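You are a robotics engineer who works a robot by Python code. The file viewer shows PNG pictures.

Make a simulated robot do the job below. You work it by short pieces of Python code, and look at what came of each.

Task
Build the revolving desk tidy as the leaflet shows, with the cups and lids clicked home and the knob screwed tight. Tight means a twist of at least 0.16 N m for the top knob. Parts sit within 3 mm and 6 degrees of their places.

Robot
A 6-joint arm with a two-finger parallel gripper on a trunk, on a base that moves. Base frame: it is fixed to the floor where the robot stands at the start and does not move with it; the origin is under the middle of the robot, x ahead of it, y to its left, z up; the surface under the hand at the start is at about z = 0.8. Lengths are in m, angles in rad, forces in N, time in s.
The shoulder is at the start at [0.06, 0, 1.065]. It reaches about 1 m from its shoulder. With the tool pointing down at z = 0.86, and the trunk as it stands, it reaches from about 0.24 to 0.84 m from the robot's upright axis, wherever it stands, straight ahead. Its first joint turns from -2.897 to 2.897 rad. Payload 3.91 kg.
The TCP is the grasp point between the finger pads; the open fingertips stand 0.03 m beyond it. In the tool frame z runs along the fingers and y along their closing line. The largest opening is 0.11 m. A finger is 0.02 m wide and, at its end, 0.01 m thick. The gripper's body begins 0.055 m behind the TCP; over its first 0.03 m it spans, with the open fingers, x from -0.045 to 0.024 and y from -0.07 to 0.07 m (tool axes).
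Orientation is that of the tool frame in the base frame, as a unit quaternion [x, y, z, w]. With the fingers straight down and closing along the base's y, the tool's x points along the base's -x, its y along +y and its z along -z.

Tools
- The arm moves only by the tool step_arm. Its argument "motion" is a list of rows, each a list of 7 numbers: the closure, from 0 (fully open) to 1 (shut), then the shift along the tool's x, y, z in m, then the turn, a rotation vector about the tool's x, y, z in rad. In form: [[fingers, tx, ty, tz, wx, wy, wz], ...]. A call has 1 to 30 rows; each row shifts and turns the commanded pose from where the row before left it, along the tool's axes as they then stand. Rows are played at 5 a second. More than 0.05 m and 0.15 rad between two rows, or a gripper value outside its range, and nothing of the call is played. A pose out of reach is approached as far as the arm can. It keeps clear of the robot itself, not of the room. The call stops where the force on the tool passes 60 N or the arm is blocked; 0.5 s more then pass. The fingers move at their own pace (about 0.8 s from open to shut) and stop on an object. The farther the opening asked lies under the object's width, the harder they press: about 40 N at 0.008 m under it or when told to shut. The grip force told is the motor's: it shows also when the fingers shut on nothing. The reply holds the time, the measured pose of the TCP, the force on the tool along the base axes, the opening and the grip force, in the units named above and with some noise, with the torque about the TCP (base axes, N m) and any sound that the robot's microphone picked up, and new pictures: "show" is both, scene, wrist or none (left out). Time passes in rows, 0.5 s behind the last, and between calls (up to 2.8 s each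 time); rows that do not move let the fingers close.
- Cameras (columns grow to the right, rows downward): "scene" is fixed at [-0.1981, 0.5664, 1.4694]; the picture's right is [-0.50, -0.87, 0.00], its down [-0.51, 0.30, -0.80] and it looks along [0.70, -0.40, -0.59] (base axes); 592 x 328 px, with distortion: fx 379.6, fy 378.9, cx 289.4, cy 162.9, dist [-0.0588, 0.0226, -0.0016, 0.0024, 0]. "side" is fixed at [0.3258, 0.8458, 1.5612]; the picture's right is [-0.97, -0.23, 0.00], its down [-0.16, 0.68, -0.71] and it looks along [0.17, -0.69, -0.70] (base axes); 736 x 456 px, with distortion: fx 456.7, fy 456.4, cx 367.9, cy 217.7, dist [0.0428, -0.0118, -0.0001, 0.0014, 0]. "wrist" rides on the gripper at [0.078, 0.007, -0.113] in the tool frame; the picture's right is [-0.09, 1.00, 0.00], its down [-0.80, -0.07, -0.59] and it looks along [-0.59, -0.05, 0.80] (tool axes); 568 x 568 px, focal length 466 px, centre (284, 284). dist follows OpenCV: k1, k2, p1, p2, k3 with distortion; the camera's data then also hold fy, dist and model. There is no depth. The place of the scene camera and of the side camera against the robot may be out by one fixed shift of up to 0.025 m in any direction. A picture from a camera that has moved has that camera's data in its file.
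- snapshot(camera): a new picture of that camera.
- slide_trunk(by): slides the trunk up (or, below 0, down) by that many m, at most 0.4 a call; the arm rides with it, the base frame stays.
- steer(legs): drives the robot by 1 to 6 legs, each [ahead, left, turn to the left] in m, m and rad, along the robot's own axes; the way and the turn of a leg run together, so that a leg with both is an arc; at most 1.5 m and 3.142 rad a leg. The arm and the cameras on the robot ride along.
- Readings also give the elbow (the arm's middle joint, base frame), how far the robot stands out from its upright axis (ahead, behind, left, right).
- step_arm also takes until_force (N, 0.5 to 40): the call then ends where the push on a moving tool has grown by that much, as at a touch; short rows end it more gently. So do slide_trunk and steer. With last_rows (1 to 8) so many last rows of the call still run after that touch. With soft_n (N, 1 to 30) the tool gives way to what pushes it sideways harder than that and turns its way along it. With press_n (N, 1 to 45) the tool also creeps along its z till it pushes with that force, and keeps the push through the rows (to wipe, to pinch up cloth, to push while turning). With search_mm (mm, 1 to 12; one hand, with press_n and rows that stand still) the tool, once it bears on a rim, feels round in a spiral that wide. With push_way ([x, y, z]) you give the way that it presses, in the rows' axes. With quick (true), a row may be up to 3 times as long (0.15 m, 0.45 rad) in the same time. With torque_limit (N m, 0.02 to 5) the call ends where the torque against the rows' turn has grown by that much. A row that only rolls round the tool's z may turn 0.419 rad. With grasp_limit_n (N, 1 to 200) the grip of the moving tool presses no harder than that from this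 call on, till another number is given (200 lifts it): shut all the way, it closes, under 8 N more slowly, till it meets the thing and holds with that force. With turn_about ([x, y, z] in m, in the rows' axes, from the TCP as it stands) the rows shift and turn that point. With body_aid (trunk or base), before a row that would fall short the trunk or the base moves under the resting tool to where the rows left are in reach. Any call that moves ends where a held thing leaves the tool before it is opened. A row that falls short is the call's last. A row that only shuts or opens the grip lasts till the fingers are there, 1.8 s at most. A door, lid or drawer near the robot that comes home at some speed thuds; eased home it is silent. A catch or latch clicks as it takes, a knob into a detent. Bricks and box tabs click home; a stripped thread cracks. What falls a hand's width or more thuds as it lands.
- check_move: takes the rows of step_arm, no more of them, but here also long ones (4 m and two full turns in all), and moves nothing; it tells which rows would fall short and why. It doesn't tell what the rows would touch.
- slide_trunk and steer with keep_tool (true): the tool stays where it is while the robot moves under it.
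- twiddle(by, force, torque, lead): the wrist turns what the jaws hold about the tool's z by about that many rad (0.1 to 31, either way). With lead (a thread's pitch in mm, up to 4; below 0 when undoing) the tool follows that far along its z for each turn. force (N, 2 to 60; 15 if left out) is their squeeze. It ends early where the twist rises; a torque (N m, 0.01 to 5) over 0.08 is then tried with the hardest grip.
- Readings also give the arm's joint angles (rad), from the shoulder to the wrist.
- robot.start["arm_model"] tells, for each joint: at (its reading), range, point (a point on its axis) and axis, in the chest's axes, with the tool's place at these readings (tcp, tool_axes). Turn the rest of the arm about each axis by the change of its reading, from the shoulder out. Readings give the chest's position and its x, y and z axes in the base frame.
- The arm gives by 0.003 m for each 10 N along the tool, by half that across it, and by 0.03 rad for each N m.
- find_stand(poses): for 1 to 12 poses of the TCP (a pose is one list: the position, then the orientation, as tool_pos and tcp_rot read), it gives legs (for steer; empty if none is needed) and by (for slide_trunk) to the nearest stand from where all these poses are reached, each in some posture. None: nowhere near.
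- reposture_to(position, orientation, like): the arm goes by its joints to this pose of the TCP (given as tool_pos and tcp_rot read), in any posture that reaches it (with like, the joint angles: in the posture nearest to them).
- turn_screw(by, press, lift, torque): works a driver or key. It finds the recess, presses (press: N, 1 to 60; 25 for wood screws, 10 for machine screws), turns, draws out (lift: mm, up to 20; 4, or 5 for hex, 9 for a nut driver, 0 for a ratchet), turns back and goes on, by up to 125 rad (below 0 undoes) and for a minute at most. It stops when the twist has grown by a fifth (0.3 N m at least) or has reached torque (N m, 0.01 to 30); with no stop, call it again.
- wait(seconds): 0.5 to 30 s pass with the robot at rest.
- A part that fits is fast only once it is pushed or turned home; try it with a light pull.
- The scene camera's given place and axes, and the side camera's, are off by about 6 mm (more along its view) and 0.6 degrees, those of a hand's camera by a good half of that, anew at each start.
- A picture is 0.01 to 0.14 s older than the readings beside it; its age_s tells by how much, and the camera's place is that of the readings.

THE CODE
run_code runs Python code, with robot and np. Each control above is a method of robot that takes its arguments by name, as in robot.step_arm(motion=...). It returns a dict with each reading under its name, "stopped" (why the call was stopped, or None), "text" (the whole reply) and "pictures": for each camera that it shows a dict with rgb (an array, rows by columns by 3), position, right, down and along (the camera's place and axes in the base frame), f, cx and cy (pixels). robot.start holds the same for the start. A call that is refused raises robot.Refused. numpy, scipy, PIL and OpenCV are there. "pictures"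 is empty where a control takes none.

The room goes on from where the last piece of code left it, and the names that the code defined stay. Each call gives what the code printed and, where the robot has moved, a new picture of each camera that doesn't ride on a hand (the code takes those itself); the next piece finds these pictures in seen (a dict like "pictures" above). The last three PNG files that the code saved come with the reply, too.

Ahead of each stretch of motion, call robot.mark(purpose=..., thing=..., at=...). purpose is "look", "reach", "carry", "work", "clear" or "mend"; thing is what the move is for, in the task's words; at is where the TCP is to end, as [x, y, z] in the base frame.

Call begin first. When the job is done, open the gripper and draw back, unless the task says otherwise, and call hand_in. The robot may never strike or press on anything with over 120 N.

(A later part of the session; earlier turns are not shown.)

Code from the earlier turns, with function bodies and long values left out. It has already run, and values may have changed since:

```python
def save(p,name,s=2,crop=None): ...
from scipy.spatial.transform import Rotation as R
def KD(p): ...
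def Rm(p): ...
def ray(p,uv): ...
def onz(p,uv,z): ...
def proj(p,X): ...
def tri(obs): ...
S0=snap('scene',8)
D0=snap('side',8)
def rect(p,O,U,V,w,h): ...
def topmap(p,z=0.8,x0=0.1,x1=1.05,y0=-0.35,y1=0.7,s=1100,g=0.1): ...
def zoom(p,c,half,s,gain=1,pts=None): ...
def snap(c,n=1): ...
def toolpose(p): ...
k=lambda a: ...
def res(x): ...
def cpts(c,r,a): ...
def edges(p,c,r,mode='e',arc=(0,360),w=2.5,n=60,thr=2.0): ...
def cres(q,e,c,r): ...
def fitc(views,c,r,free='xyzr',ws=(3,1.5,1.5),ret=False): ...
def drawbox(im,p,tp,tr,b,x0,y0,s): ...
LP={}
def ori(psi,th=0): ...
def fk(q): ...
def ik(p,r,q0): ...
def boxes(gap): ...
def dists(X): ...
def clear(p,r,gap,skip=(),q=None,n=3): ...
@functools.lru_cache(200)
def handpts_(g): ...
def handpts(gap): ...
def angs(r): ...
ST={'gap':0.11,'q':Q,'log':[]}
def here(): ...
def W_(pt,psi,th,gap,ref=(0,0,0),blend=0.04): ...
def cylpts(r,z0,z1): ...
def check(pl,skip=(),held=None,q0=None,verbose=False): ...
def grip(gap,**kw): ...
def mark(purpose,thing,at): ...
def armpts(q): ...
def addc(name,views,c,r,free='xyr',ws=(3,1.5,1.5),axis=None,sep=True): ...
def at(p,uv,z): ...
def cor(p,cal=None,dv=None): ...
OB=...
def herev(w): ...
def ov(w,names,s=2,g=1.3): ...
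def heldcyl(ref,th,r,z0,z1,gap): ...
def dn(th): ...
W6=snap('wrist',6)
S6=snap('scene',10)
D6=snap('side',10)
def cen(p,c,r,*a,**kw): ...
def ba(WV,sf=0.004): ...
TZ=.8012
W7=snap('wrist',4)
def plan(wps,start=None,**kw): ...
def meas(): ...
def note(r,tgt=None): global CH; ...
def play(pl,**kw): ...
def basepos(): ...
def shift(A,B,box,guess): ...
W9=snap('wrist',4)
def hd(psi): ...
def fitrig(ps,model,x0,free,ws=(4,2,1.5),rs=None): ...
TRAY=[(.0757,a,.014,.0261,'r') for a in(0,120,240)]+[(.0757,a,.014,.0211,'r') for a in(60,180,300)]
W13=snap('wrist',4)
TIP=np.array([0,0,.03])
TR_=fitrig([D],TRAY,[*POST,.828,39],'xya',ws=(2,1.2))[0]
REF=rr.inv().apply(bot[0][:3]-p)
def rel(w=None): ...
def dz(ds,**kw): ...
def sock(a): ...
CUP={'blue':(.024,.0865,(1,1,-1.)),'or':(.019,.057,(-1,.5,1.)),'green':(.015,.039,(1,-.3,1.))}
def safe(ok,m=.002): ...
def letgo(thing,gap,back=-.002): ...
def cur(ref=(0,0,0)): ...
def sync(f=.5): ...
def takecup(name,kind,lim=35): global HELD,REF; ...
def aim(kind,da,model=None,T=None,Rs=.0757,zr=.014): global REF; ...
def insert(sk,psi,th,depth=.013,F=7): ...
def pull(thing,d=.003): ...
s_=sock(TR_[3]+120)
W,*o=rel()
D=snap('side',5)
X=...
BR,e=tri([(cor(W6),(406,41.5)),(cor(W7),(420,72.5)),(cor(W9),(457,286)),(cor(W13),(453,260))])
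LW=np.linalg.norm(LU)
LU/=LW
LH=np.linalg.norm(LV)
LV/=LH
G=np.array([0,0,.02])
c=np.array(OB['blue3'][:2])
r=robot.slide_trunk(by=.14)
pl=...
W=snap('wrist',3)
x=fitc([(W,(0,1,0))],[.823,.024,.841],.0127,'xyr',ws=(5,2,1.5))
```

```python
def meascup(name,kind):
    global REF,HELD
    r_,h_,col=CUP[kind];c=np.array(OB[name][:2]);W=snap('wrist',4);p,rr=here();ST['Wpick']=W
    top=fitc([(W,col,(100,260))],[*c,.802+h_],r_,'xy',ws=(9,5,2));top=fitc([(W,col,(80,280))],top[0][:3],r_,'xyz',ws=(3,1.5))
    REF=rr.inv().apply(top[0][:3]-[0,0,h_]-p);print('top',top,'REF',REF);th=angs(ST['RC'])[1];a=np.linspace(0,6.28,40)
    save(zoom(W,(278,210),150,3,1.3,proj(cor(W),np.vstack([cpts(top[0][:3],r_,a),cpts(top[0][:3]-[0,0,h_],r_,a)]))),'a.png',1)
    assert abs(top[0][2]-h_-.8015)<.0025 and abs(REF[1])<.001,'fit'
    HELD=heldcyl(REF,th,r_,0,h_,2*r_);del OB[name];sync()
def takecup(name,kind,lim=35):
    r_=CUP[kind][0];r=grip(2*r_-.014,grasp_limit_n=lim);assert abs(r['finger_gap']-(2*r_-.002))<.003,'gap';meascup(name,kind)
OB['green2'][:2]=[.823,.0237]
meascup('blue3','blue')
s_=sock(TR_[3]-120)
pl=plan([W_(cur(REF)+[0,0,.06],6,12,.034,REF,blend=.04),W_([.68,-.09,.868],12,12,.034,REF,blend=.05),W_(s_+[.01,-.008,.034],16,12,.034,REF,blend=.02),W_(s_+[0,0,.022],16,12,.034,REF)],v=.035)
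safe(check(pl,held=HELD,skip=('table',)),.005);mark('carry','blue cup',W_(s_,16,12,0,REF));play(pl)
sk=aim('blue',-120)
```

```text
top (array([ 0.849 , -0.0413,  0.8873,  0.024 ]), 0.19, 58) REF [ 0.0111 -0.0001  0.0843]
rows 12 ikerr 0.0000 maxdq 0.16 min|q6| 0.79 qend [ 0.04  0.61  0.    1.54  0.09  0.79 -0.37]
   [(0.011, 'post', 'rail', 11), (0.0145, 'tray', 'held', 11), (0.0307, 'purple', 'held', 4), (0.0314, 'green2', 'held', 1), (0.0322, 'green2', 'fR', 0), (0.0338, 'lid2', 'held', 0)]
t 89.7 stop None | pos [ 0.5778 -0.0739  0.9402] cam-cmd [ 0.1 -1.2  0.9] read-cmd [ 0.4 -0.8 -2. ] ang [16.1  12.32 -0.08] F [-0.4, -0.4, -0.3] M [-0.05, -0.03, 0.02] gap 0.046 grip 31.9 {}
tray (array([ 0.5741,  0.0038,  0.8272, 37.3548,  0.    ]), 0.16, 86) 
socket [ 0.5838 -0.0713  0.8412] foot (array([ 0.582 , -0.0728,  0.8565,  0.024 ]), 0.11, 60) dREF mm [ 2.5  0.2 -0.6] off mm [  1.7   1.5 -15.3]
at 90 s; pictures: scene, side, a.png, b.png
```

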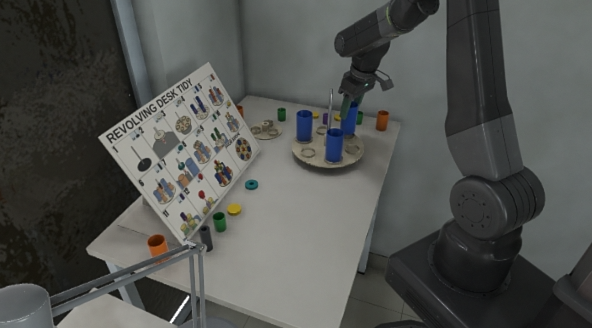

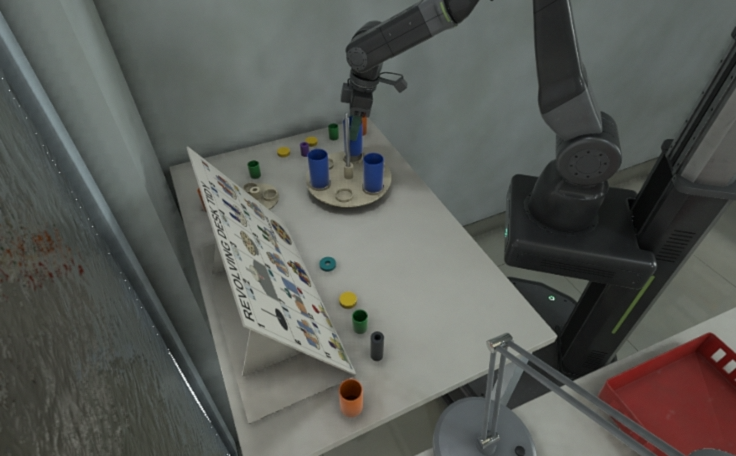

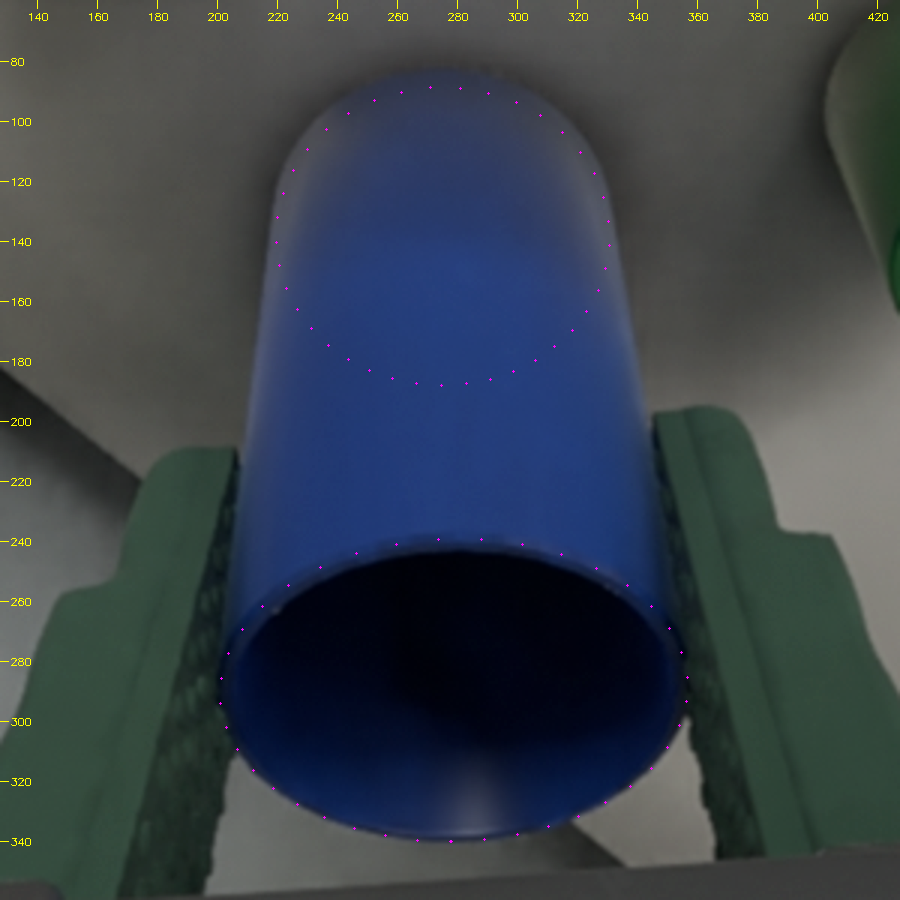

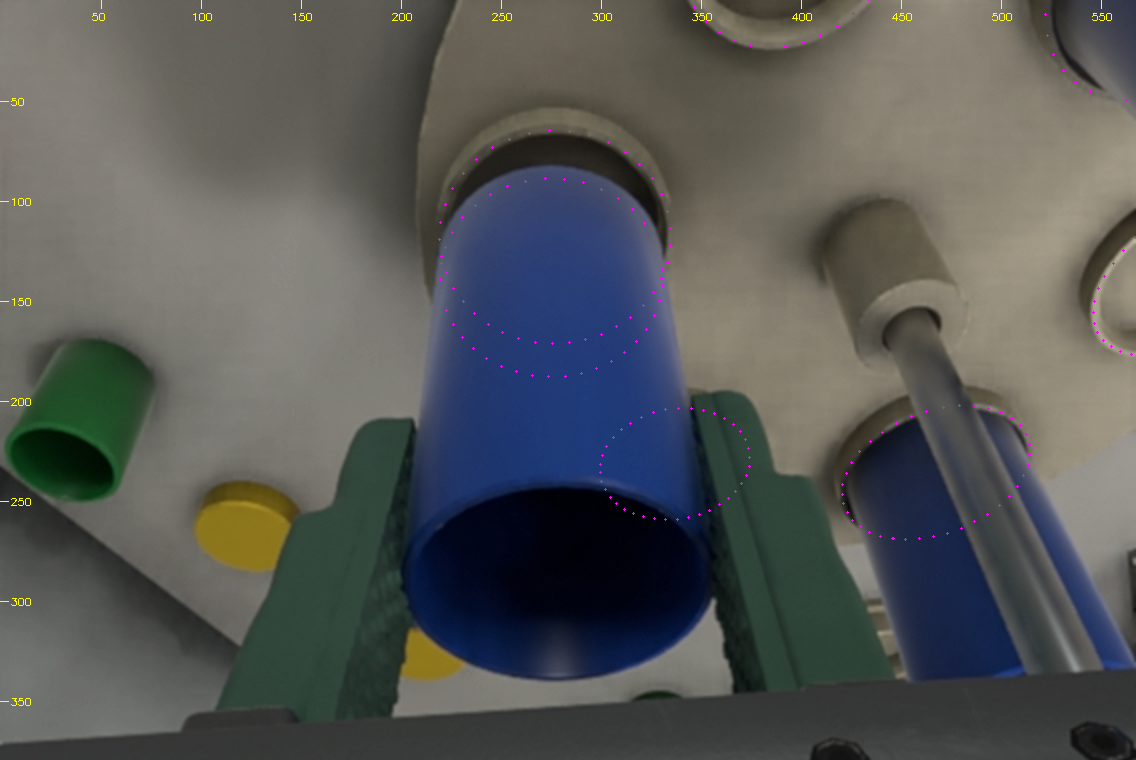

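```python
REF=REF+np.array([2.5,.2,-.6])*1e-3
W=ST['W'];print('green3',fitc([(W,(0,1,0))],[*OB['green3'][:2],.841],.0127,'xyr',ws=(5,2,1.5)),'lid3',fitc([(W,(-1,-1,2),(90,270))],[*OB['lid3'][:2],.8095],.0175,'xyr',ws=(5,2,1.5)))
r=insert(sk,16,12.8)
if 'snap' in str(r.get('heard')):pull('blue cup')
W,*o=rel();print(o);save(zoom(W,(284,284),284,1.6,1.3,proj(cor(W),fitrig.pts))[:600],'b.png',1)
```

```text
green3 (array([ 0.6739, -0.1923,  0.841 ,  0.0132]), 0.1, 58) lid3 (array([ 0.7303, -0.1525,  0.8095,  0.0172]), 0.09, 46)
t 92.2 stop stopped in row 10: the force on the tool changed by as much as was asked; the commanded pose now lies on the row's line, as far along as the tool got | pos [ 0.5794 -0.0725  0.9172] cam-cmd [ 0.6 -0.1 -0.2] read-cmd [ 0.7  1.  -0.6] ang [16.1  12.69 -0.04] F [0.4, -1.8, 1.3] M [-0.03, 0.1, -0.05] gap 0.046 grip 31.6 {'heard': 'snap'}
foot [ 0.5844 -0.071   0.8325]
t 93.1 stop None | pos [ 0.5796 -0.0718  0.9191] cam-cmd [ 1.4  0.5 -0.7] read-cmd [ 0.4  1.7 -2.4] ang [15.99 13.07 -0.52] F [-1.0, 0.1, -3.6] M [-0.25, -0.02, -0.01] gap 0.046 grip 31.7 {'mean force': [0.32, -1.1, -2.52]}
[array([ 0.5744,  0.0034,  0.8285, 38.2129,  0.    ]), array([ 0.0114, -0.0748,  0.0064])]
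at 93 s; pictures: scene, side, b.png
```

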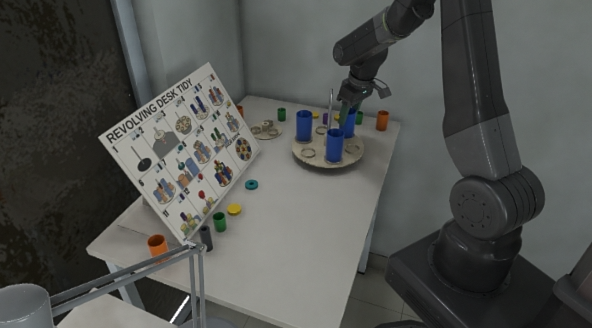

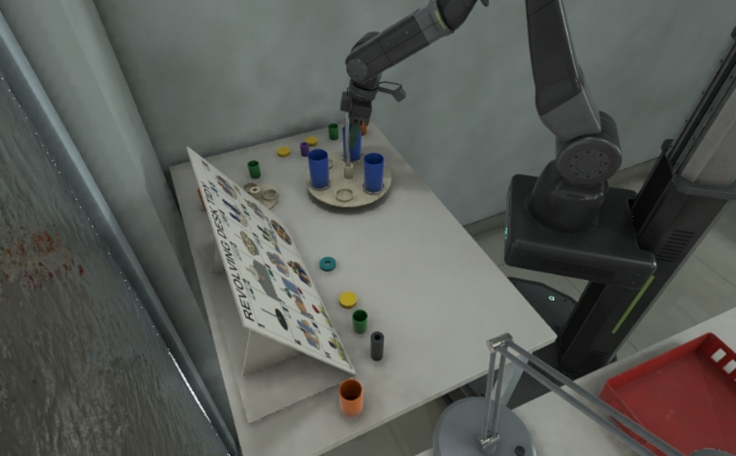

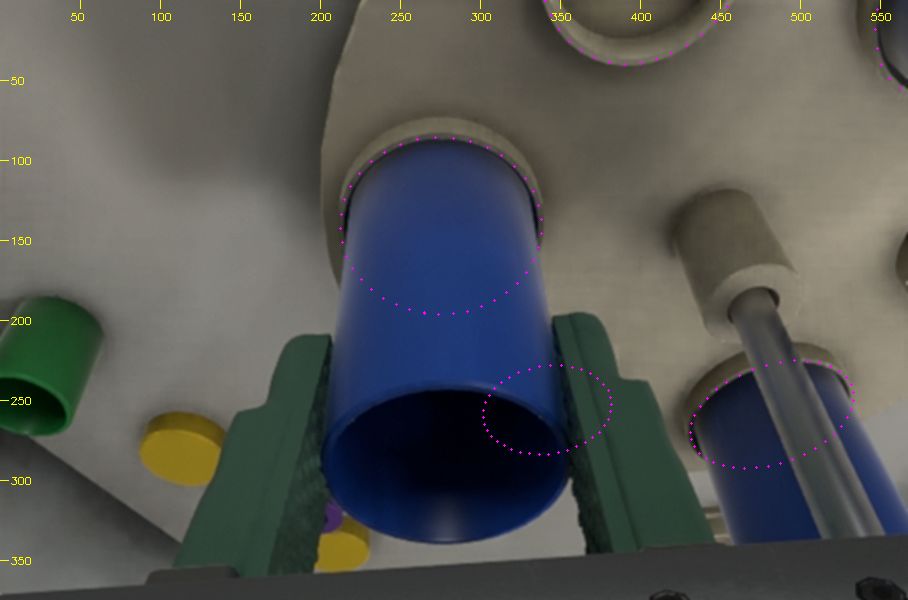

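```python
TR_[3]=38.0
def setcups():
    for n,a in(('blue1',0),('blue2',120),('blue3',-120)):OB[n]=[*sock(TR_[3]+a)[:2],.024,.833,.921]
setcups();OB['green3'][:2]=[.6739,-.1918];OB['lid3'][:2]=[.7295,-.152];OB['or3'][:2]=[.607,-.2392]
E1=at(W7,(0,104),TZ);E2=at(W6,(178,209),TZ);E3=at(S0,(200+1203/6,70+314/6),TZ);print(E1,E2,E3)
WN=np.array([.62,-.785,0]);print(E1@WN,E2@WN,E3@WN);WALL=min(E1@WN,E2@WN,E3@WN)
_dists=dists
def dists(X):
    o=_dists(X);o['wall']=WALL-X@WN;return o
letgo('blue cup',.06);sync(1)
c=np.array(OB['or3'][:2]);t0=cur(TIP)
pl=plan([W_(t0+[0,-.003,.058],16,12,.06,TIP,blend=.022),W_([c[0]-.005,c[1]+.005,.91],-10,0,.055,TIP,blend=.04),W_([*c,.832],-10,0,.055,TIP)],v=.035)
safe(check(pl,skip=('table',)));mark('reach','orange cup',pl['poses'][-1][0]);play(pl)
takecup('or3','or')
```

```text
[ 0.8164 -0.152   0.8012] [1.0278 0.0195 0.8012] [ 0.5981 -0.3214  0.8012]
0.6254482424723534 0.6219001220392641 0.6231100742384935
t 93.8 stop None | pos [ 0.5791 -0.0706  0.9184] cam-cmd [1.1 2.  1.2] read-cmd [-0.4  2.6 -1.6] ang [16.06 13.24 -0.18] F [-0.3, 0.4, 0.2] M [0.0, 0.01, 0.02] gap 0.0602 grip 0.1 {}
rows 11 ikerr 0.0000 maxdq 0.08 min|q6| 0.76 qend [ 0.3   0.93  0.    1.21 -0.    1.   -0.13]
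   [(-0.0001, 'wall', 'rail', 10), (0.0047, 'blue3', 'fL', 0), (0.0072, 'or3', 'fL', 8), (0.0095, 'post', 'rail', 0), (0.0375, 'green3', 'fR', 10), (0.041, 'hub', 'fR', 0)]
Traceback (most recent call last):
  File "code44", line 14, in <module>
    safe(check(pl,skip=('table',)));mark('reach','orange cup',pl['poses'][-1][0]);play(pl)
    ~~~~^^^^^^^^^^^^^^^^^^^^^^^^^^^
  File "code37", line 7, in safe
    if not(ok[0]>m and ok[1]<.001 and ok[2]<.33):raise Exception('plan not clear %s'%(ok,))
                                                 ^^^^^^^^^^^^^^^^^^^^^^^^^^^^^^^^^^^^^^^^^^
Exception: plan not clear (-0.0001, np.float64(1.4292531661191102e-08), np.float64(0.07917363735521499))
at 94 s; pictures: scene, side
```

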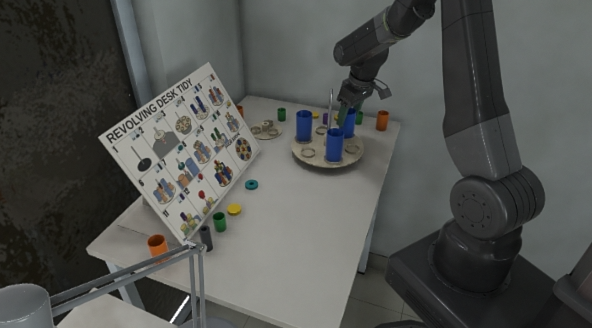

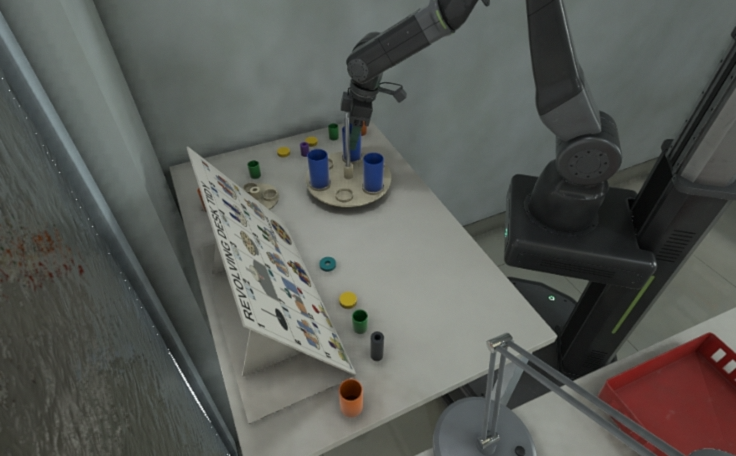

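```python
for p_,uv in[(S0,k((815,556))),(S0,k((860,567))),(D0,k((1022,497))),(D0,k((1120,462)))]:
    X=at(p_,uv,0.);print(X,X@WN)
WD=np.array([.785,.62,0])
d1=ray(cor(S6),(244,70));d2=ray(cor(D0),k((330,300)));o1=cor(S6)['position'];o2=cor(D0)['position']
t=np.linalg.solve(np.c_[d1[:2],-d2[:2]],(o2-o1)[:2]);X=o1+t[0]*d1;print('room corner',X,X@WN,X@WD,'table far edge',E2@WD,'or2',np.r_[OB['or2'][:2],0]@WD)
save(np.hstack([zoom(S6,(250,70),70,4,1.5),zoom(D6,(150,130),70,4,1.5)]),'a.png',1)
```

```text
[ 0.6801 -0.3851  0.    ] 0.7239856232137015
[ 0.605  -0.4512  0.    ] 0.7292949714972579
[ 0.2265 -0.7438  0.    ] 0.724305505004873
[ 0.0229 -0.9088  0.    ] 0.7276021273043481
room corner [1.0885 0.0396 0.8896] 0.6438152966361723 0.8789908497934078 table far edge 0.8188831298635894 or2 0.78841
at 94 s; pictures: a.png
```

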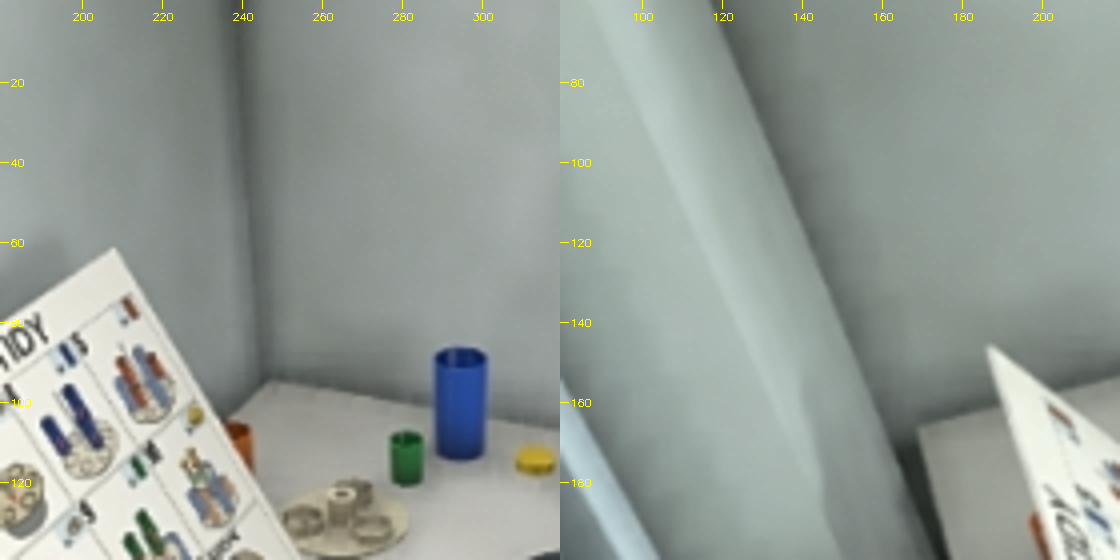

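```python
WALL=.643
def dists(X):
    o=_dists(X);o['wall']=WALL-X@WN;o['backwall']=.875-X@WD;return o
pl=plan([W_(t0+[0,-.003,.058],16,12,.06,TIP,blend=.022),W_([c[0]-.005,c[1]+.005,.91],-15,0,.055,TIP,blend=.04),W_([*c,.832],-15,0,.055,TIP)],v=.035)
safe(check(pl,skip=('table',)));mark('reach','orange cup',pl['poses'][-1][0]);play(pl)
takecup('or3','or')
```

```text
rows 12 ikerr 0.0000 maxdq 0.08 min|q6| 0.76 qend [ 0.3   0.93  0.    1.21 -0.    1.   -0.04]
   [(0.0046, 'blue3', 'fL', 0), (0.0075, 'or3', 'fL', 9), (0.0095, 'post', 'rail', 0), (0.0238, 'wall', 'rail', 11), (0.0349, 'green3', 'fR', 11), (0.0403, 'hub', 'fR', 0)]
t 96.7 stop None | pos [ 0.6063 -0.2409  0.8618] cam-cmd [-0.8 -2.   0.5] read-cmd [-0.6 -1.  -1.7] ang [-15.18   0.16   0.12] F [0.6, 0.3, 0.9] M [-0.03, -0.01, 0.01] gap 0.0564 grip 0.2 {}
t 98.0 stop None | pos [ 0.6064 -0.2406  0.862 ] cam-cmd [-0.8 -1.8  0.5] read-cmd [-0.3 -0.7 -1.2] ang [-15.13   0.28  -0.06] F [-0.5, 1.0, 3.2] M [0.01, -0.03, 0.01] gap 0.0363 grip 31.8 {'mean force': [-0.01, -0.13, 0.61]}
top (array([ 0.6051, -0.2409,  0.8566,  0.019 ]), 0.16, 56) REF [ 0.0014 -0.0001  0.0629]
at 98 s; pictures: scene, side, a.png
```

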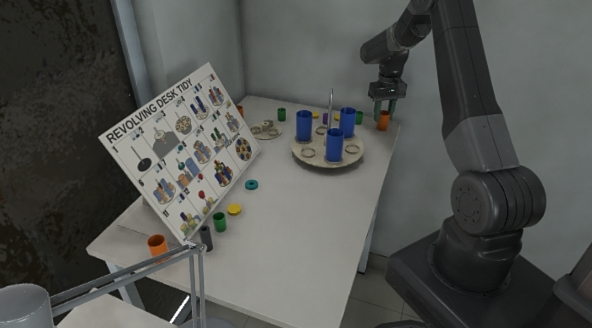

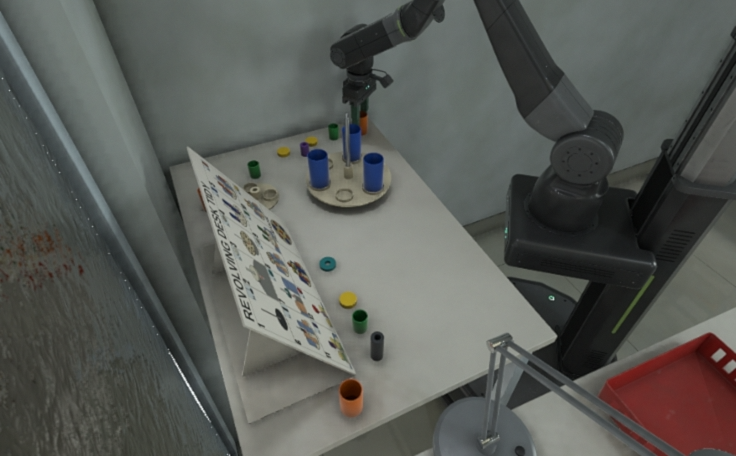

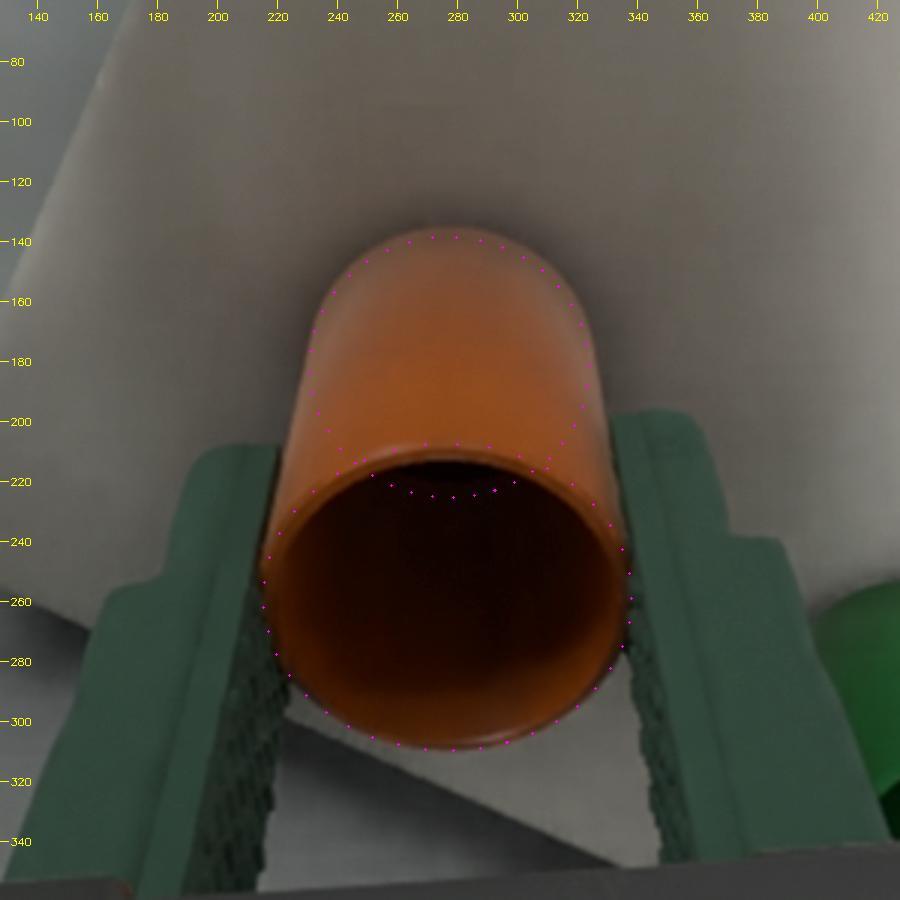

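```python
CUP={'blue':(.024,.0875,(1,1,-1.)),'or':(.019,.058,(-1,.5,1.)),'green':(.015,.0395,(1,-.3,1.))}
def meascup(name,kind):
    global REF,HELD
    r_,h_,col=CUP[kind];c=np.array(OB[name][:2]);W=snap('wrist',4);p,rr=here();ST['Wpick']=W
    top=fitc([(W,col,(100,260))],[*c,.8017+h_],r_-.0002,'xy',ws=(9,5,2,1.5))
    REF=rr.inv().apply(top[0][:3]-[0,0,h_]-p);print('top',top,'REF',REF);th=angs(ST['RC'])[1];a=np.linspace(0,6.28,40)
    save(zoom(W,(278,210),150,2.4,1.3,proj(cor(W),np.vstack([cpts(top[0][:3],r_,a),cpts(top[0][:3]-[0,0,h_],r_,a)]))),'a.png',1)
    assert abs(REF[1])<.001,'fit'
    HELD=heldcyl(REF,th,r_,0,h_,2*r_);del OB[name];sync()
def aim(kind,da,model=None,T=None,Rs=.0757,zr=.014):
    global REF
    model=model or TRAY;T=TR_ if T is None else T
    r_,h_,col=CUP[kind];W=snap('wrist',4);p,rr=here();ST['W']=W
    x=fitrig([W],model,T[:4],'xya',ws=(6,3,1.5));x=fitrig([W],model,x[0],'xyza',ws=(2,1.5));pts=fitrig.pts;sk=x[0][:3]+hd(x[0][3]+da)*Rs+[0,0,zr]
    bot=fitc([(W,'e',(-75,75))],p+rr.apply(REF),r_,'xy',ws=(4,2,1.5));new=rr.inv().apply(bot[0][:3]-p)
    print('tray',x,'\nsocket',sk,'foot',bot,'dREF mm',np.round((new-REF)*1e3,1),'off mm',np.round((sk-bot[0][:3])*1e3,1))
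    if np.linalg.norm(new-REF)<.003:REF=new
    save(zoom(W,(284,284),284,2,1.3,proj(cor(W),np.vstack([pts,cpts(p+rr.apply(REF),r_,np.linspace(0,6.28,40))])))[:760],'b.png',1)
    ST['PC']=p;return sk
OB['or3']=[.606,-.241,.019,TZ,.859];meascup('or3','or')
s_=sock(TR_[3]-60)
pl=plan([W_(cur(REF)+[0,0,.06],-15,0,.024,REF,blend=.025),W_([.675,-.10,.87],10,0,.024,REF,blend=.05),W_(s_+[.015,-.008,.034],18,0,.024,REF,blend=.02),W_(s_+[0,0,.022],18,0,.024,REF)],v=.032)
safe(check(pl,held=HELD,skip=('table',)),.005);mark('carry','orange cup',W_(s_,18,0,0,REF));play(pl)
sk=aim('or',-60)
```

```text
top (array([ 0.6028, -0.24  ,  0.8597,  0.0188]), 0.2, 57) REF [0.0038 0.0001 0.0608]
rows 12 ikerr 0.0000 maxdq 0.05 min|q6| 1.03 qend [-0.07  0.84  0.    1.21 -0.    1.1  -0.24]
   [(0.0145, 'tray', 'held', 11), (0.0177, 'blue1', 'fR2', 11), (0.0232, 'wall', 'rail', 0), (0.0256, 'green3', 'held', 4), (0.0297, 'post', 'cam', 11), (0.0327, 'blue1', 'held', 11)]
t 100.7 stop None | pos [ 0.6496 -0.026   0.9142] cam-cmd [ 2.  -2.9 -1.3] read-cmd [ 0.3 -2.5 -3.6] ang [17.7   0.24  0.03] F [0.8, -0.3, -0.3] M [0.01, -0.01, 0.03] gap 0.0363 grip 31.7 {}
tray (array([ 0.5752,  0.0044,  0.8279, 37.8962,  0.    ]), 0.26, 65) 
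socket [ 0.6453 -0.0241  0.8419] foot (array([ 0.6473, -0.0266,  0.8541,  0.019 ]), 0.1, 60) dREF mm [-0.4  0.3  0. ] off mm [ -2.    2.5 -12.2]
at 101 s; pictures: scene, side, a.png, b.png
```

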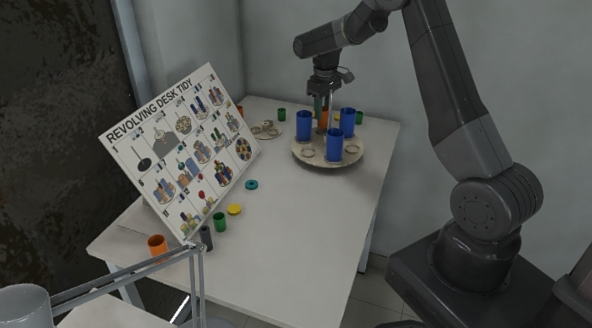

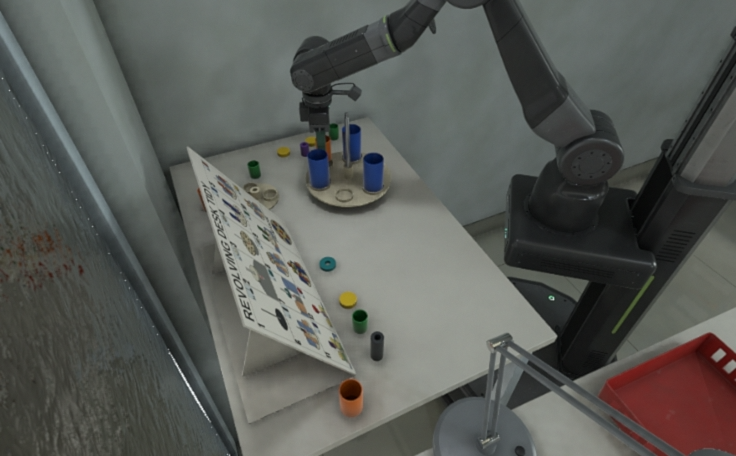

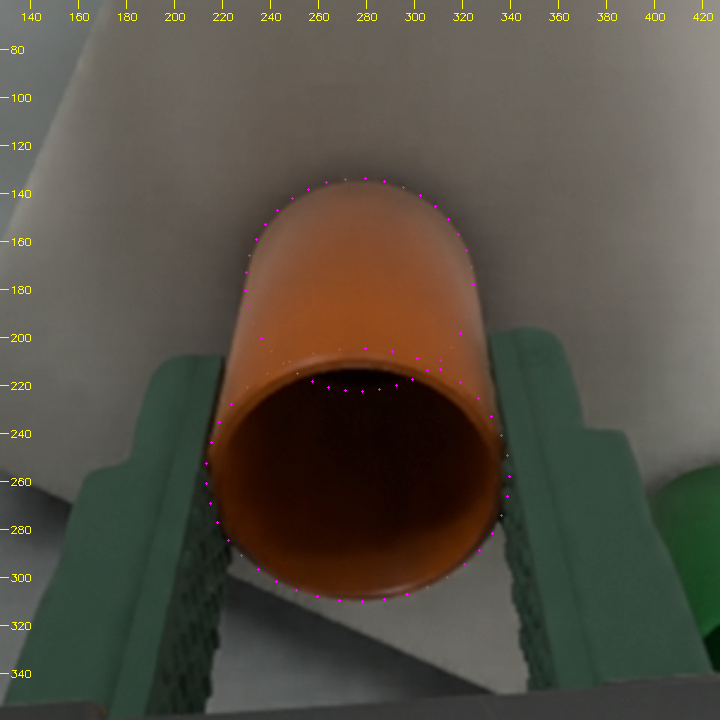

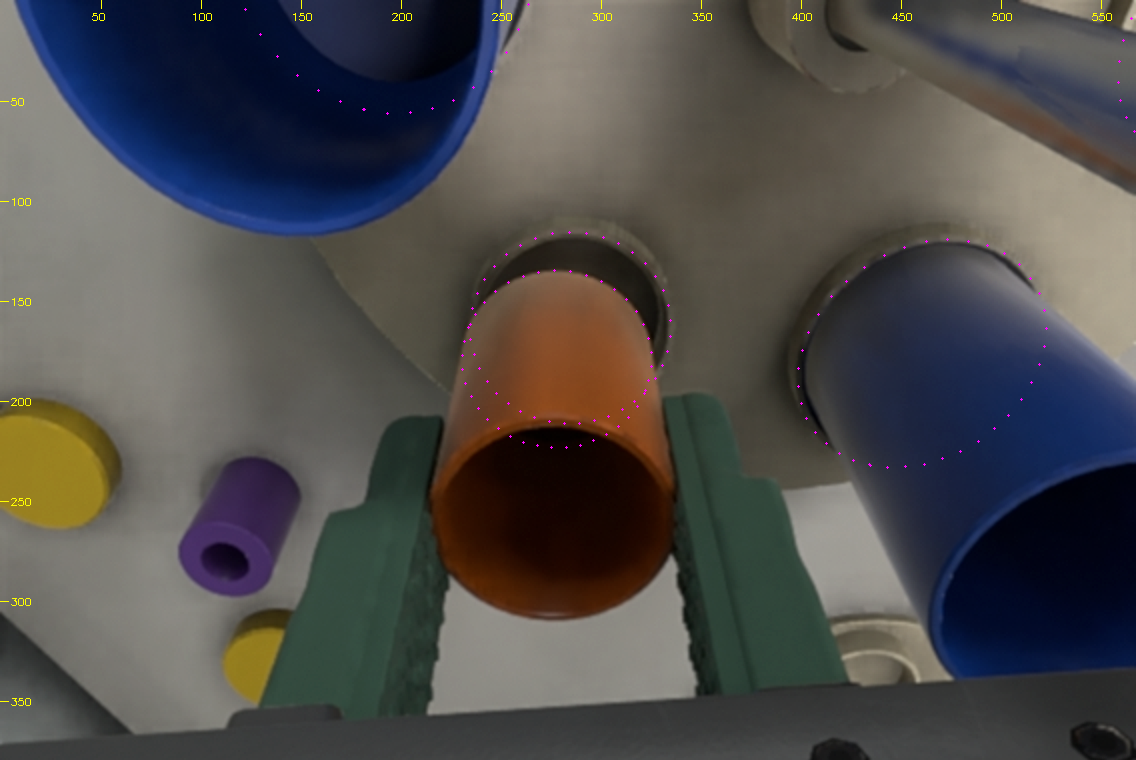

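```python
W=ST['W'];x=fitc([(W,'+',(-75,75))],sk,.0204,'xy',ws=(3,1.5));print(x)
print('purple',fitc([(W,'+')],[*OB['purple'][:2],.835],.006,'xyr',ws=(5,2,1.5)))
er=np.array([np.degrees((R.from_quat(l[7]).inv()*R.from_quat(l[j])).as_rotvec()) for l in ST['log'][-14:] for j in(1,3)]);print(np.median(er[::2],0),np.median(er[1::2],0))
sk[:2]=(sk[:2]+x[0][:2])/2
r=insert(sk,18,0)
if 'snap' in str(r.get('heard')):pull('orange cup')
W,*o=rel();print(o);save(zoom(W,(284,284),284,1.6,1.3,proj(cor(W),fitrig.pts))[:600],'b.png',1)
```

```text
(array([ 0.6455, -0.0233,  0.8419,  0.0204]), 0.3, 47)
purple (array([ 0.7276, -0.0961,  0.835 ,  0.006 ]), 0.1, 58)
[0.0573 0.0025 0.0043] [-0.0031 -0.2478  0.1229]
t 102.7 stop stopped in row 7: the force on the tool changed by as much as was asked; the commanded pose now lies on the row's line, as far along as the tool got | pos [ 0.6485 -0.0207  0.9005] cam-cmd [-1.3  3.1 -0.3] read-cmd [ 0.6  1.8 -0.5] ang [17.78  0.15  0.08] F [-0.9, -0.2, -0.8] M [0.04, 0.0, -0.02] gap 0.0363 grip 31.7 {}
foot [ 0.6451 -0.0214  0.8398]
[array([ 0.5735,  0.0045,  0.8255, 39.1059,  0.    ]), array([ 0.0708, -0.0249,  0.014 ])]
at 103 s; pictures: scene, side, b.png
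```

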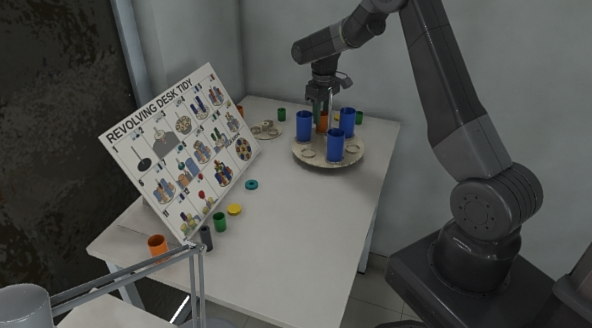

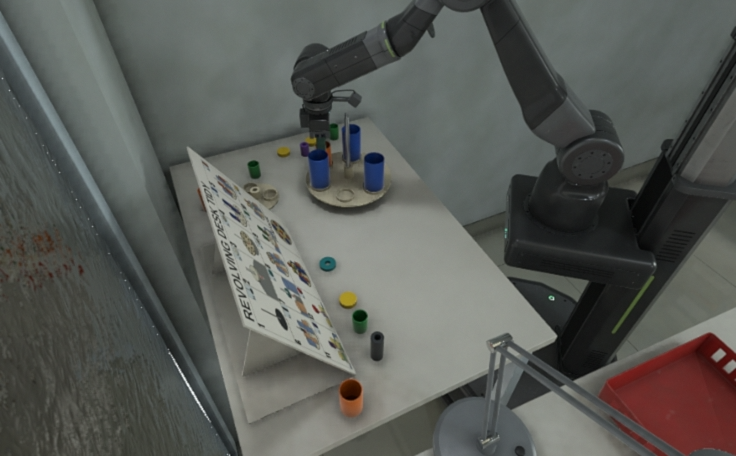

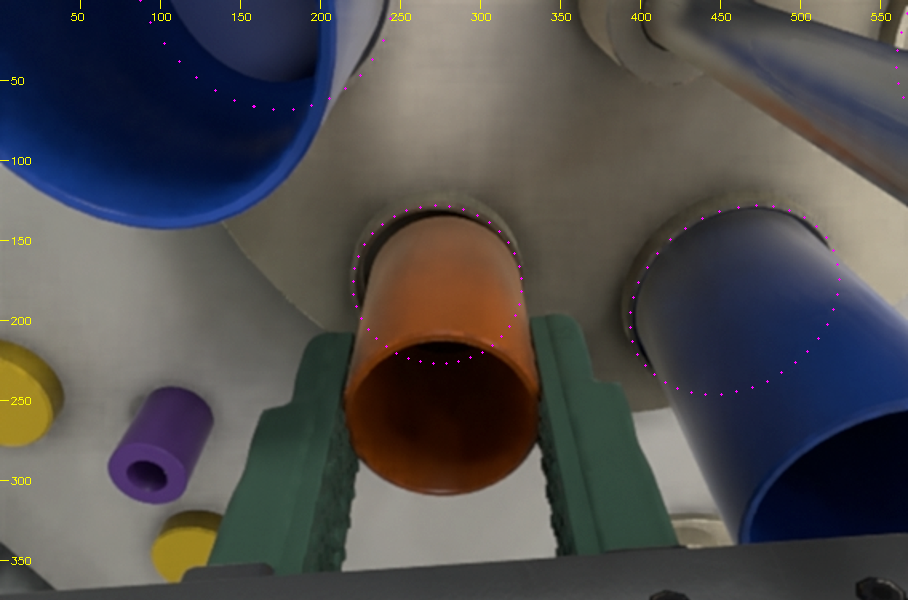

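```python
W=snap('wrist',5);p,rr=here();ft=p+rr.apply(REF)
print('purple',fitc([(W,'+')],[*OB['purple'][:2],.835],.006,'xyr',ws=(5,2,1.5)))
for z in(.840,.841,.842):
    x=fitc([(W,'+',(-20,100))],[*(ft[:2]-hd(108)*.0015),z],.0204,'xy',ws=(3,1.5));print(x,np.round((x[0][:3]-ft)*1e3,1))
print(fitc([(W,'e',(-75,75))],ft,.019,'xy',ws=(3,1.5)),ft)
save(zoom(W,(277,165),70,7,1.6,fitc.E[0][1]),'b.png',1)
D=snap('side',6);print(fitrig([D],TRAY,TR_[:4],'xya',ws=(2,1.2)))
```

```text
purple (array([ 0.7252, -0.0955,  0.835 ,  0.0059]), 0.09, 55)
Traceback (most recent call last):
  File "code49", line 5, in <module>
    x=fitc([(W,'+',(-20,100))],[*(ft[:2]-hd(108)*.0015),z],.0204,'xy',ws=(3,1.5));print(x,np.round((x[0][:3]-ft)*1e3,1))
                                  ~~~~~~^~~~~~~~~~~~~~
ValueError: operands could not be broadcast together with shapes (2,) (3,)
at 103 s; pictures: none, as the robot has not moved
```

```python
for z in(.840,.841,.842):
  for arc in((-20,100),(-100,20)):
    try:x=fitc([(W,'+',arc)],[*(ft-hd(108)*.0015)[:2],z],.0204,'xy',ws=(3,1.5));print(z,arc,x,np.round((x[0][:3]-ft)*1e3,1))
    except Exception as e:print(z,arc,'-')
x=fitc([(W,'+',(-20,100))],[*(ft-hd(108)*.0015)[:2],.8405],.0204,'xy',ws=(3,1.5))
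save(zoom(W,(277,165),70,7,1.6,fitc.E[0][1]),'b.png',1)
print(fitc([(W,'e',(-75,75))],ft,.019,'xy',ws=(3,1.5)),ft)
D=snap('side',6);print(fitrig([D],TRAY,TR_[:4],'xya',ws=(2,1.2)))
```

```text
0.84 (-20, 100) (array([ 0.6444, -0.0227,  0.84  ,  0.0204]), 0.2, 51) [ 0.2 -2.2  0.5]
0.84 (-100, 20) (array([ 0.6445, -0.0209,  0.84  ,  0.0204]), 0.32, 42) [ 0.2 -0.4  0.5]
0.841 (-20, 100) (array([ 0.6441, -0.0226,  0.841 ,  0.0204]), 0.14, 46) [-0.2 -2.1  1.5]
0.841 (-100, 20) (array([ 0.6441, -0.0211,  0.841 ,  0.0204]), 0.4, 45) [-0.2 -0.6  1.5]
0.842 (-20, 100) (array([ 0.6438, -0.0225,  0.842 ,  0.0204]), 0.18, 48) [-0.5 -2.   2.5]
0.842 (-100, 20) (array([ 0.6438, -0.0212,  0.842 ,  0.0204]), 0.3, 41) [-0.5 -0.7  2.5]
(array([ 0.6443, -0.0206,  0.8395,  0.019 ]), 0.05, 60) [ 0.6443 -0.0205  0.8395]
(array([ 0.5719,  0.0061,  0.8275, 38.3163,  0.    ]), 0.32, 180)
at 103 s; pictures: b.png
```

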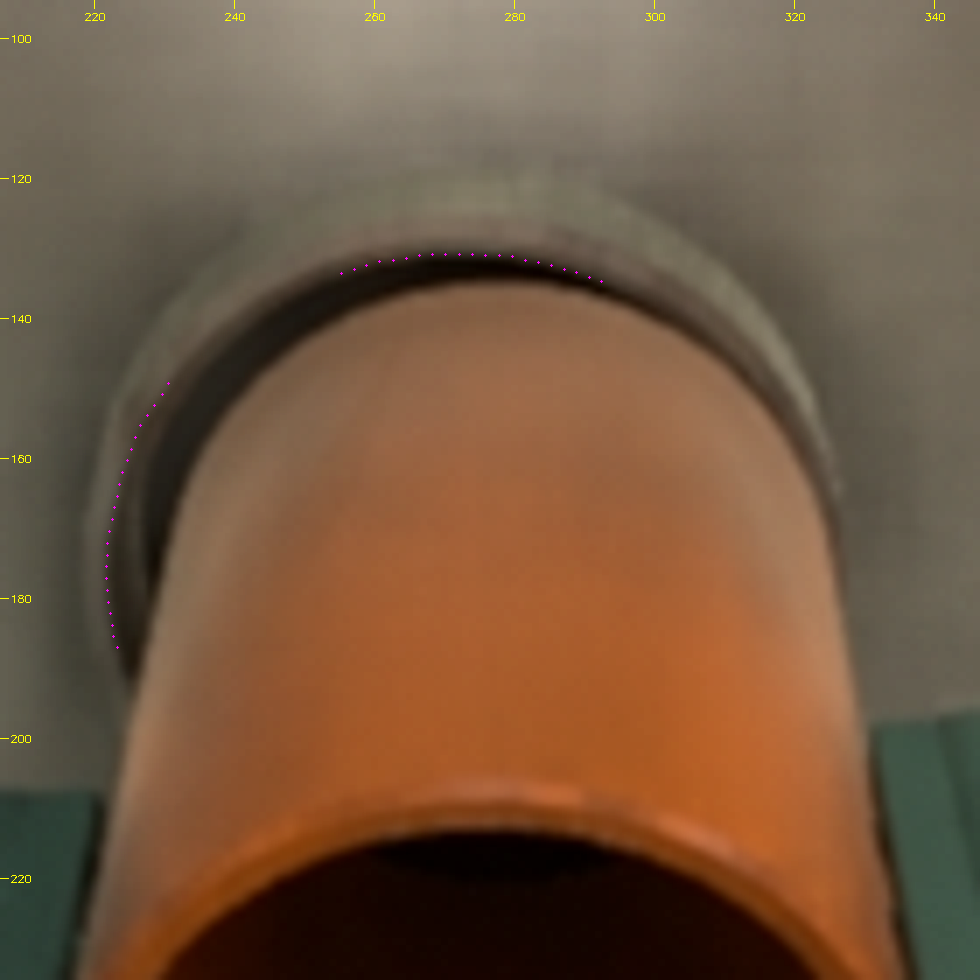

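```python
mark('mend','orange cup',ST['PC']+[0,-.0019,-.007])
r=dz([[0,-.0008,.001],[.0001,-.0011,0],0,-.002,-.003,-.003,-.003,-.002],until_force=7);print('foot',meas()+ST['RC'].apply(REF))
if 'snap' in str(r.get('heard')):pull('orange cup')
W,*o=rel();print(o);save(zoom(W,(277,165),70,5,1.6),'b.png',1)
S=snap('scene',5);D=snap('side',5);print('post shift',shift(D0,D,(341,118,352,145),(0,0)))
save(np.hstack([zoom(D0,(348,160),60,4,1.3),zoom(D,(348,160),60,4,1.3)]),'a.png',1)
```

```text
t 104.9 stop stopped in row 8: the force on the tool changed by as much as was asked; the commanded pose now lies on the row's line, as far along as the tool got | pos [ 0.6489 -0.0208  0.8946] cam-cmd [-0.5  3.4  0.9] read-cmd [ 0.4  5.  -1.7] ang [17.87  0.08 -0.01] F [-1.4, -1.1, 1.8] M [-0.08, 0.06, 0.04] gap 0.0362 grip 31.5 {'heard': 'snap'}
foot [ 0.6455 -0.0216  0.8338]
t 105.6 stop None | pos [ 0.648  -0.0217  0.8956] cam-cmd [-0.3  3.3 -1.1] read-cmd [-1.4  3.3 -3.7] ang [17.84  0.5  -0.21] F [-0.8, 0.5, -3.1] M [-0.07, -0.23, 0.02] gap 0.0362 grip 31.3 {'mean force': [-0.07, 0.26, -3.44]}
[array([ 0.5736,  0.0041,  0.8294, 39.0006,  0.    ]), array([ 0.0722, -0.0264,  0.0063])]
post shift [ 0.4308 -0.6568  1.0713]
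at 106 s; pictures: scene, side, b.png, a.png
```

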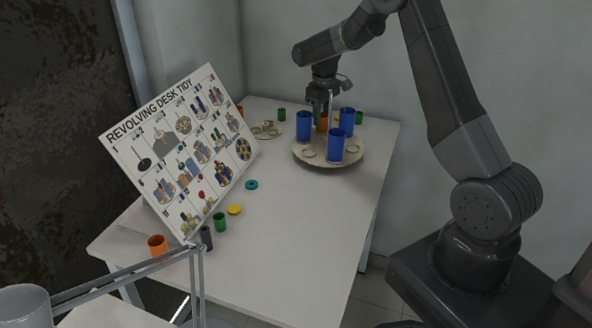

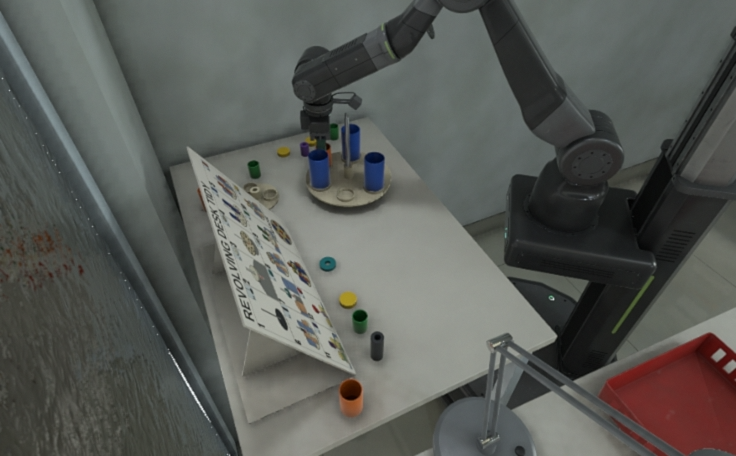

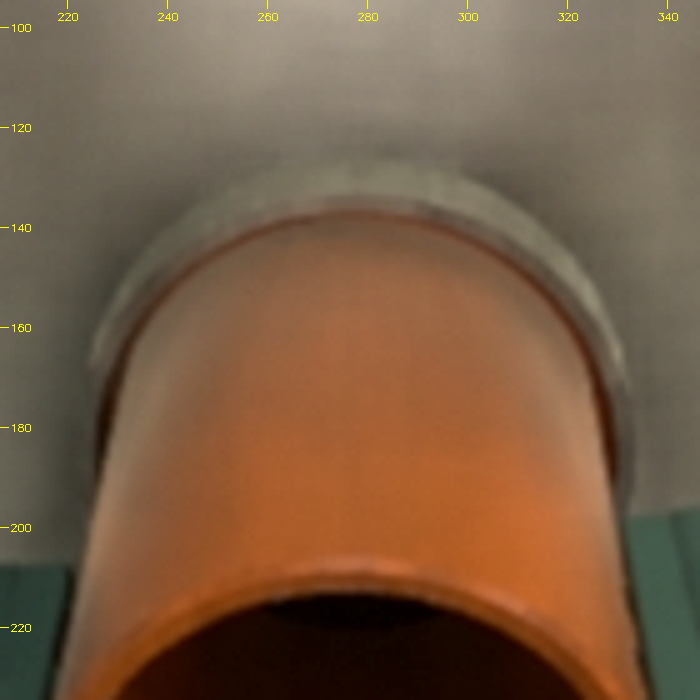

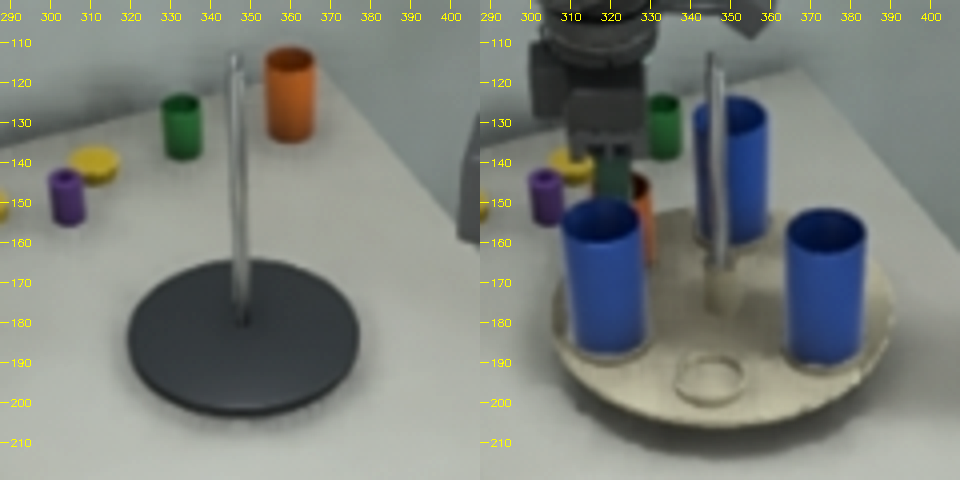

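```python
TR_[3]=39.3;setcups();OB['or3']=[*sock(TR_[3]-60)[:2],.019,.833,.892];OB['purple'][:2]=[.7266,-.0957]
def settle(pl,n=2):
    pl['rows']+=[[pl['rows'][-1][0],0,0,0,0,0,0]]*n;pl['poses']+=[pl['poses'][-1]]*n;return pl
sync(1);g0=ST['gap'];ST['gap']=.052
c=np.array(OB['or2'][:2]);t0=cur(G)
pl=plan([W_(t0+[0.004,0,.05],18,0,.052,G,blend=.02),W_([.74,.03,.945],24,14,.056,G,blend=.05),W_(np.r_[c,.885]-hd(30)*.03,30,30,.056,G)],v=.035)
safe(check(pl,skip=('table',)));print(robot.check_move(motion=pl['rows'])['text'])
g=W_([*c,.838],30,30,.056,G);q,e=ik(g[:3],ori(30,30),pl['q']);print(q,clear(g[:3],ori(30,30),.056,(),q,5))
letgo('orange cup',.052);sync(1)
pl=settle(plan([W_(t0+[0.004,0,.05],18,0,.052,G,blend=.02),W_([.74,.03,.945],24,14,.056,G,blend=.05),W_(np.r_[c,.885]-hd(30)*.03,30,30,.056,G)],v=.035),1)
mark('reach','orange cup',g);play(pl)
W20=snap('wrist',4);save(ov(W20,['or2','knob']),'b.png',1)
S=snap('scene',3);D=snap('side',3);save(np.hstack([zoom(S,(260,80),70,4,1.5),zoom(D,(260,130),80,3.5,1.5)]),'a.png',1)
```

```text
rows 12 ikerr 0.0000 maxdq 0.06 min|q6| 0.80 qend [-0.22  1.12  0.    0.73  0.21  0.8  -0.41]
   [(0.0068, 'or3', 'fR', 0), (0.0111, 'blue1', 'fR2', 0), (0.0242, 'post', 'brk', 0), (0.0253, 'or2', 'fL', 11), (0.0359, 'tray', 'fL', 0), (0.0397, 'blue3', 'fL2', 0)]
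every row is in reach
[-0.2347  1.2487  0.      0.5913  0.1975  0.8065 -0.3899] [(0.009, 'or2', 'fL'), (0.0215, 'knob', 'fR'), (0.0234, 'table', 'fL'), (0.0311, 'leaflet', 'arm'), (0.0497, 'stray', 'fL')]
t 106.4 stop None | pos [ 0.6486 -0.0218  0.8949] cam-cmd [ 2.1 -0.1  1.5] read-cmd [-0.9  0.3  0.2] ang [17.79  0.25  0.09] F [-0.6, 0.6, 0.3] M [-0.01, 0.0, -0.01] gap 0.0521 grip 0.0 {}
t 109.8 stop None | pos [0.8417 0.1413 0.9035] cam-cmd [ 0.8 -1.4  1.7] read-cmd [-0.2 -0.6 -0.2] ang [29.74 30.04 -0.1 ] F [-0.2, -0.2, 0.8] M [-0.01, 0.01, -0.02] gap 0.0556 grip 0.0 {}
at 110 s; pictures: scene, side, b.png, a.png
```

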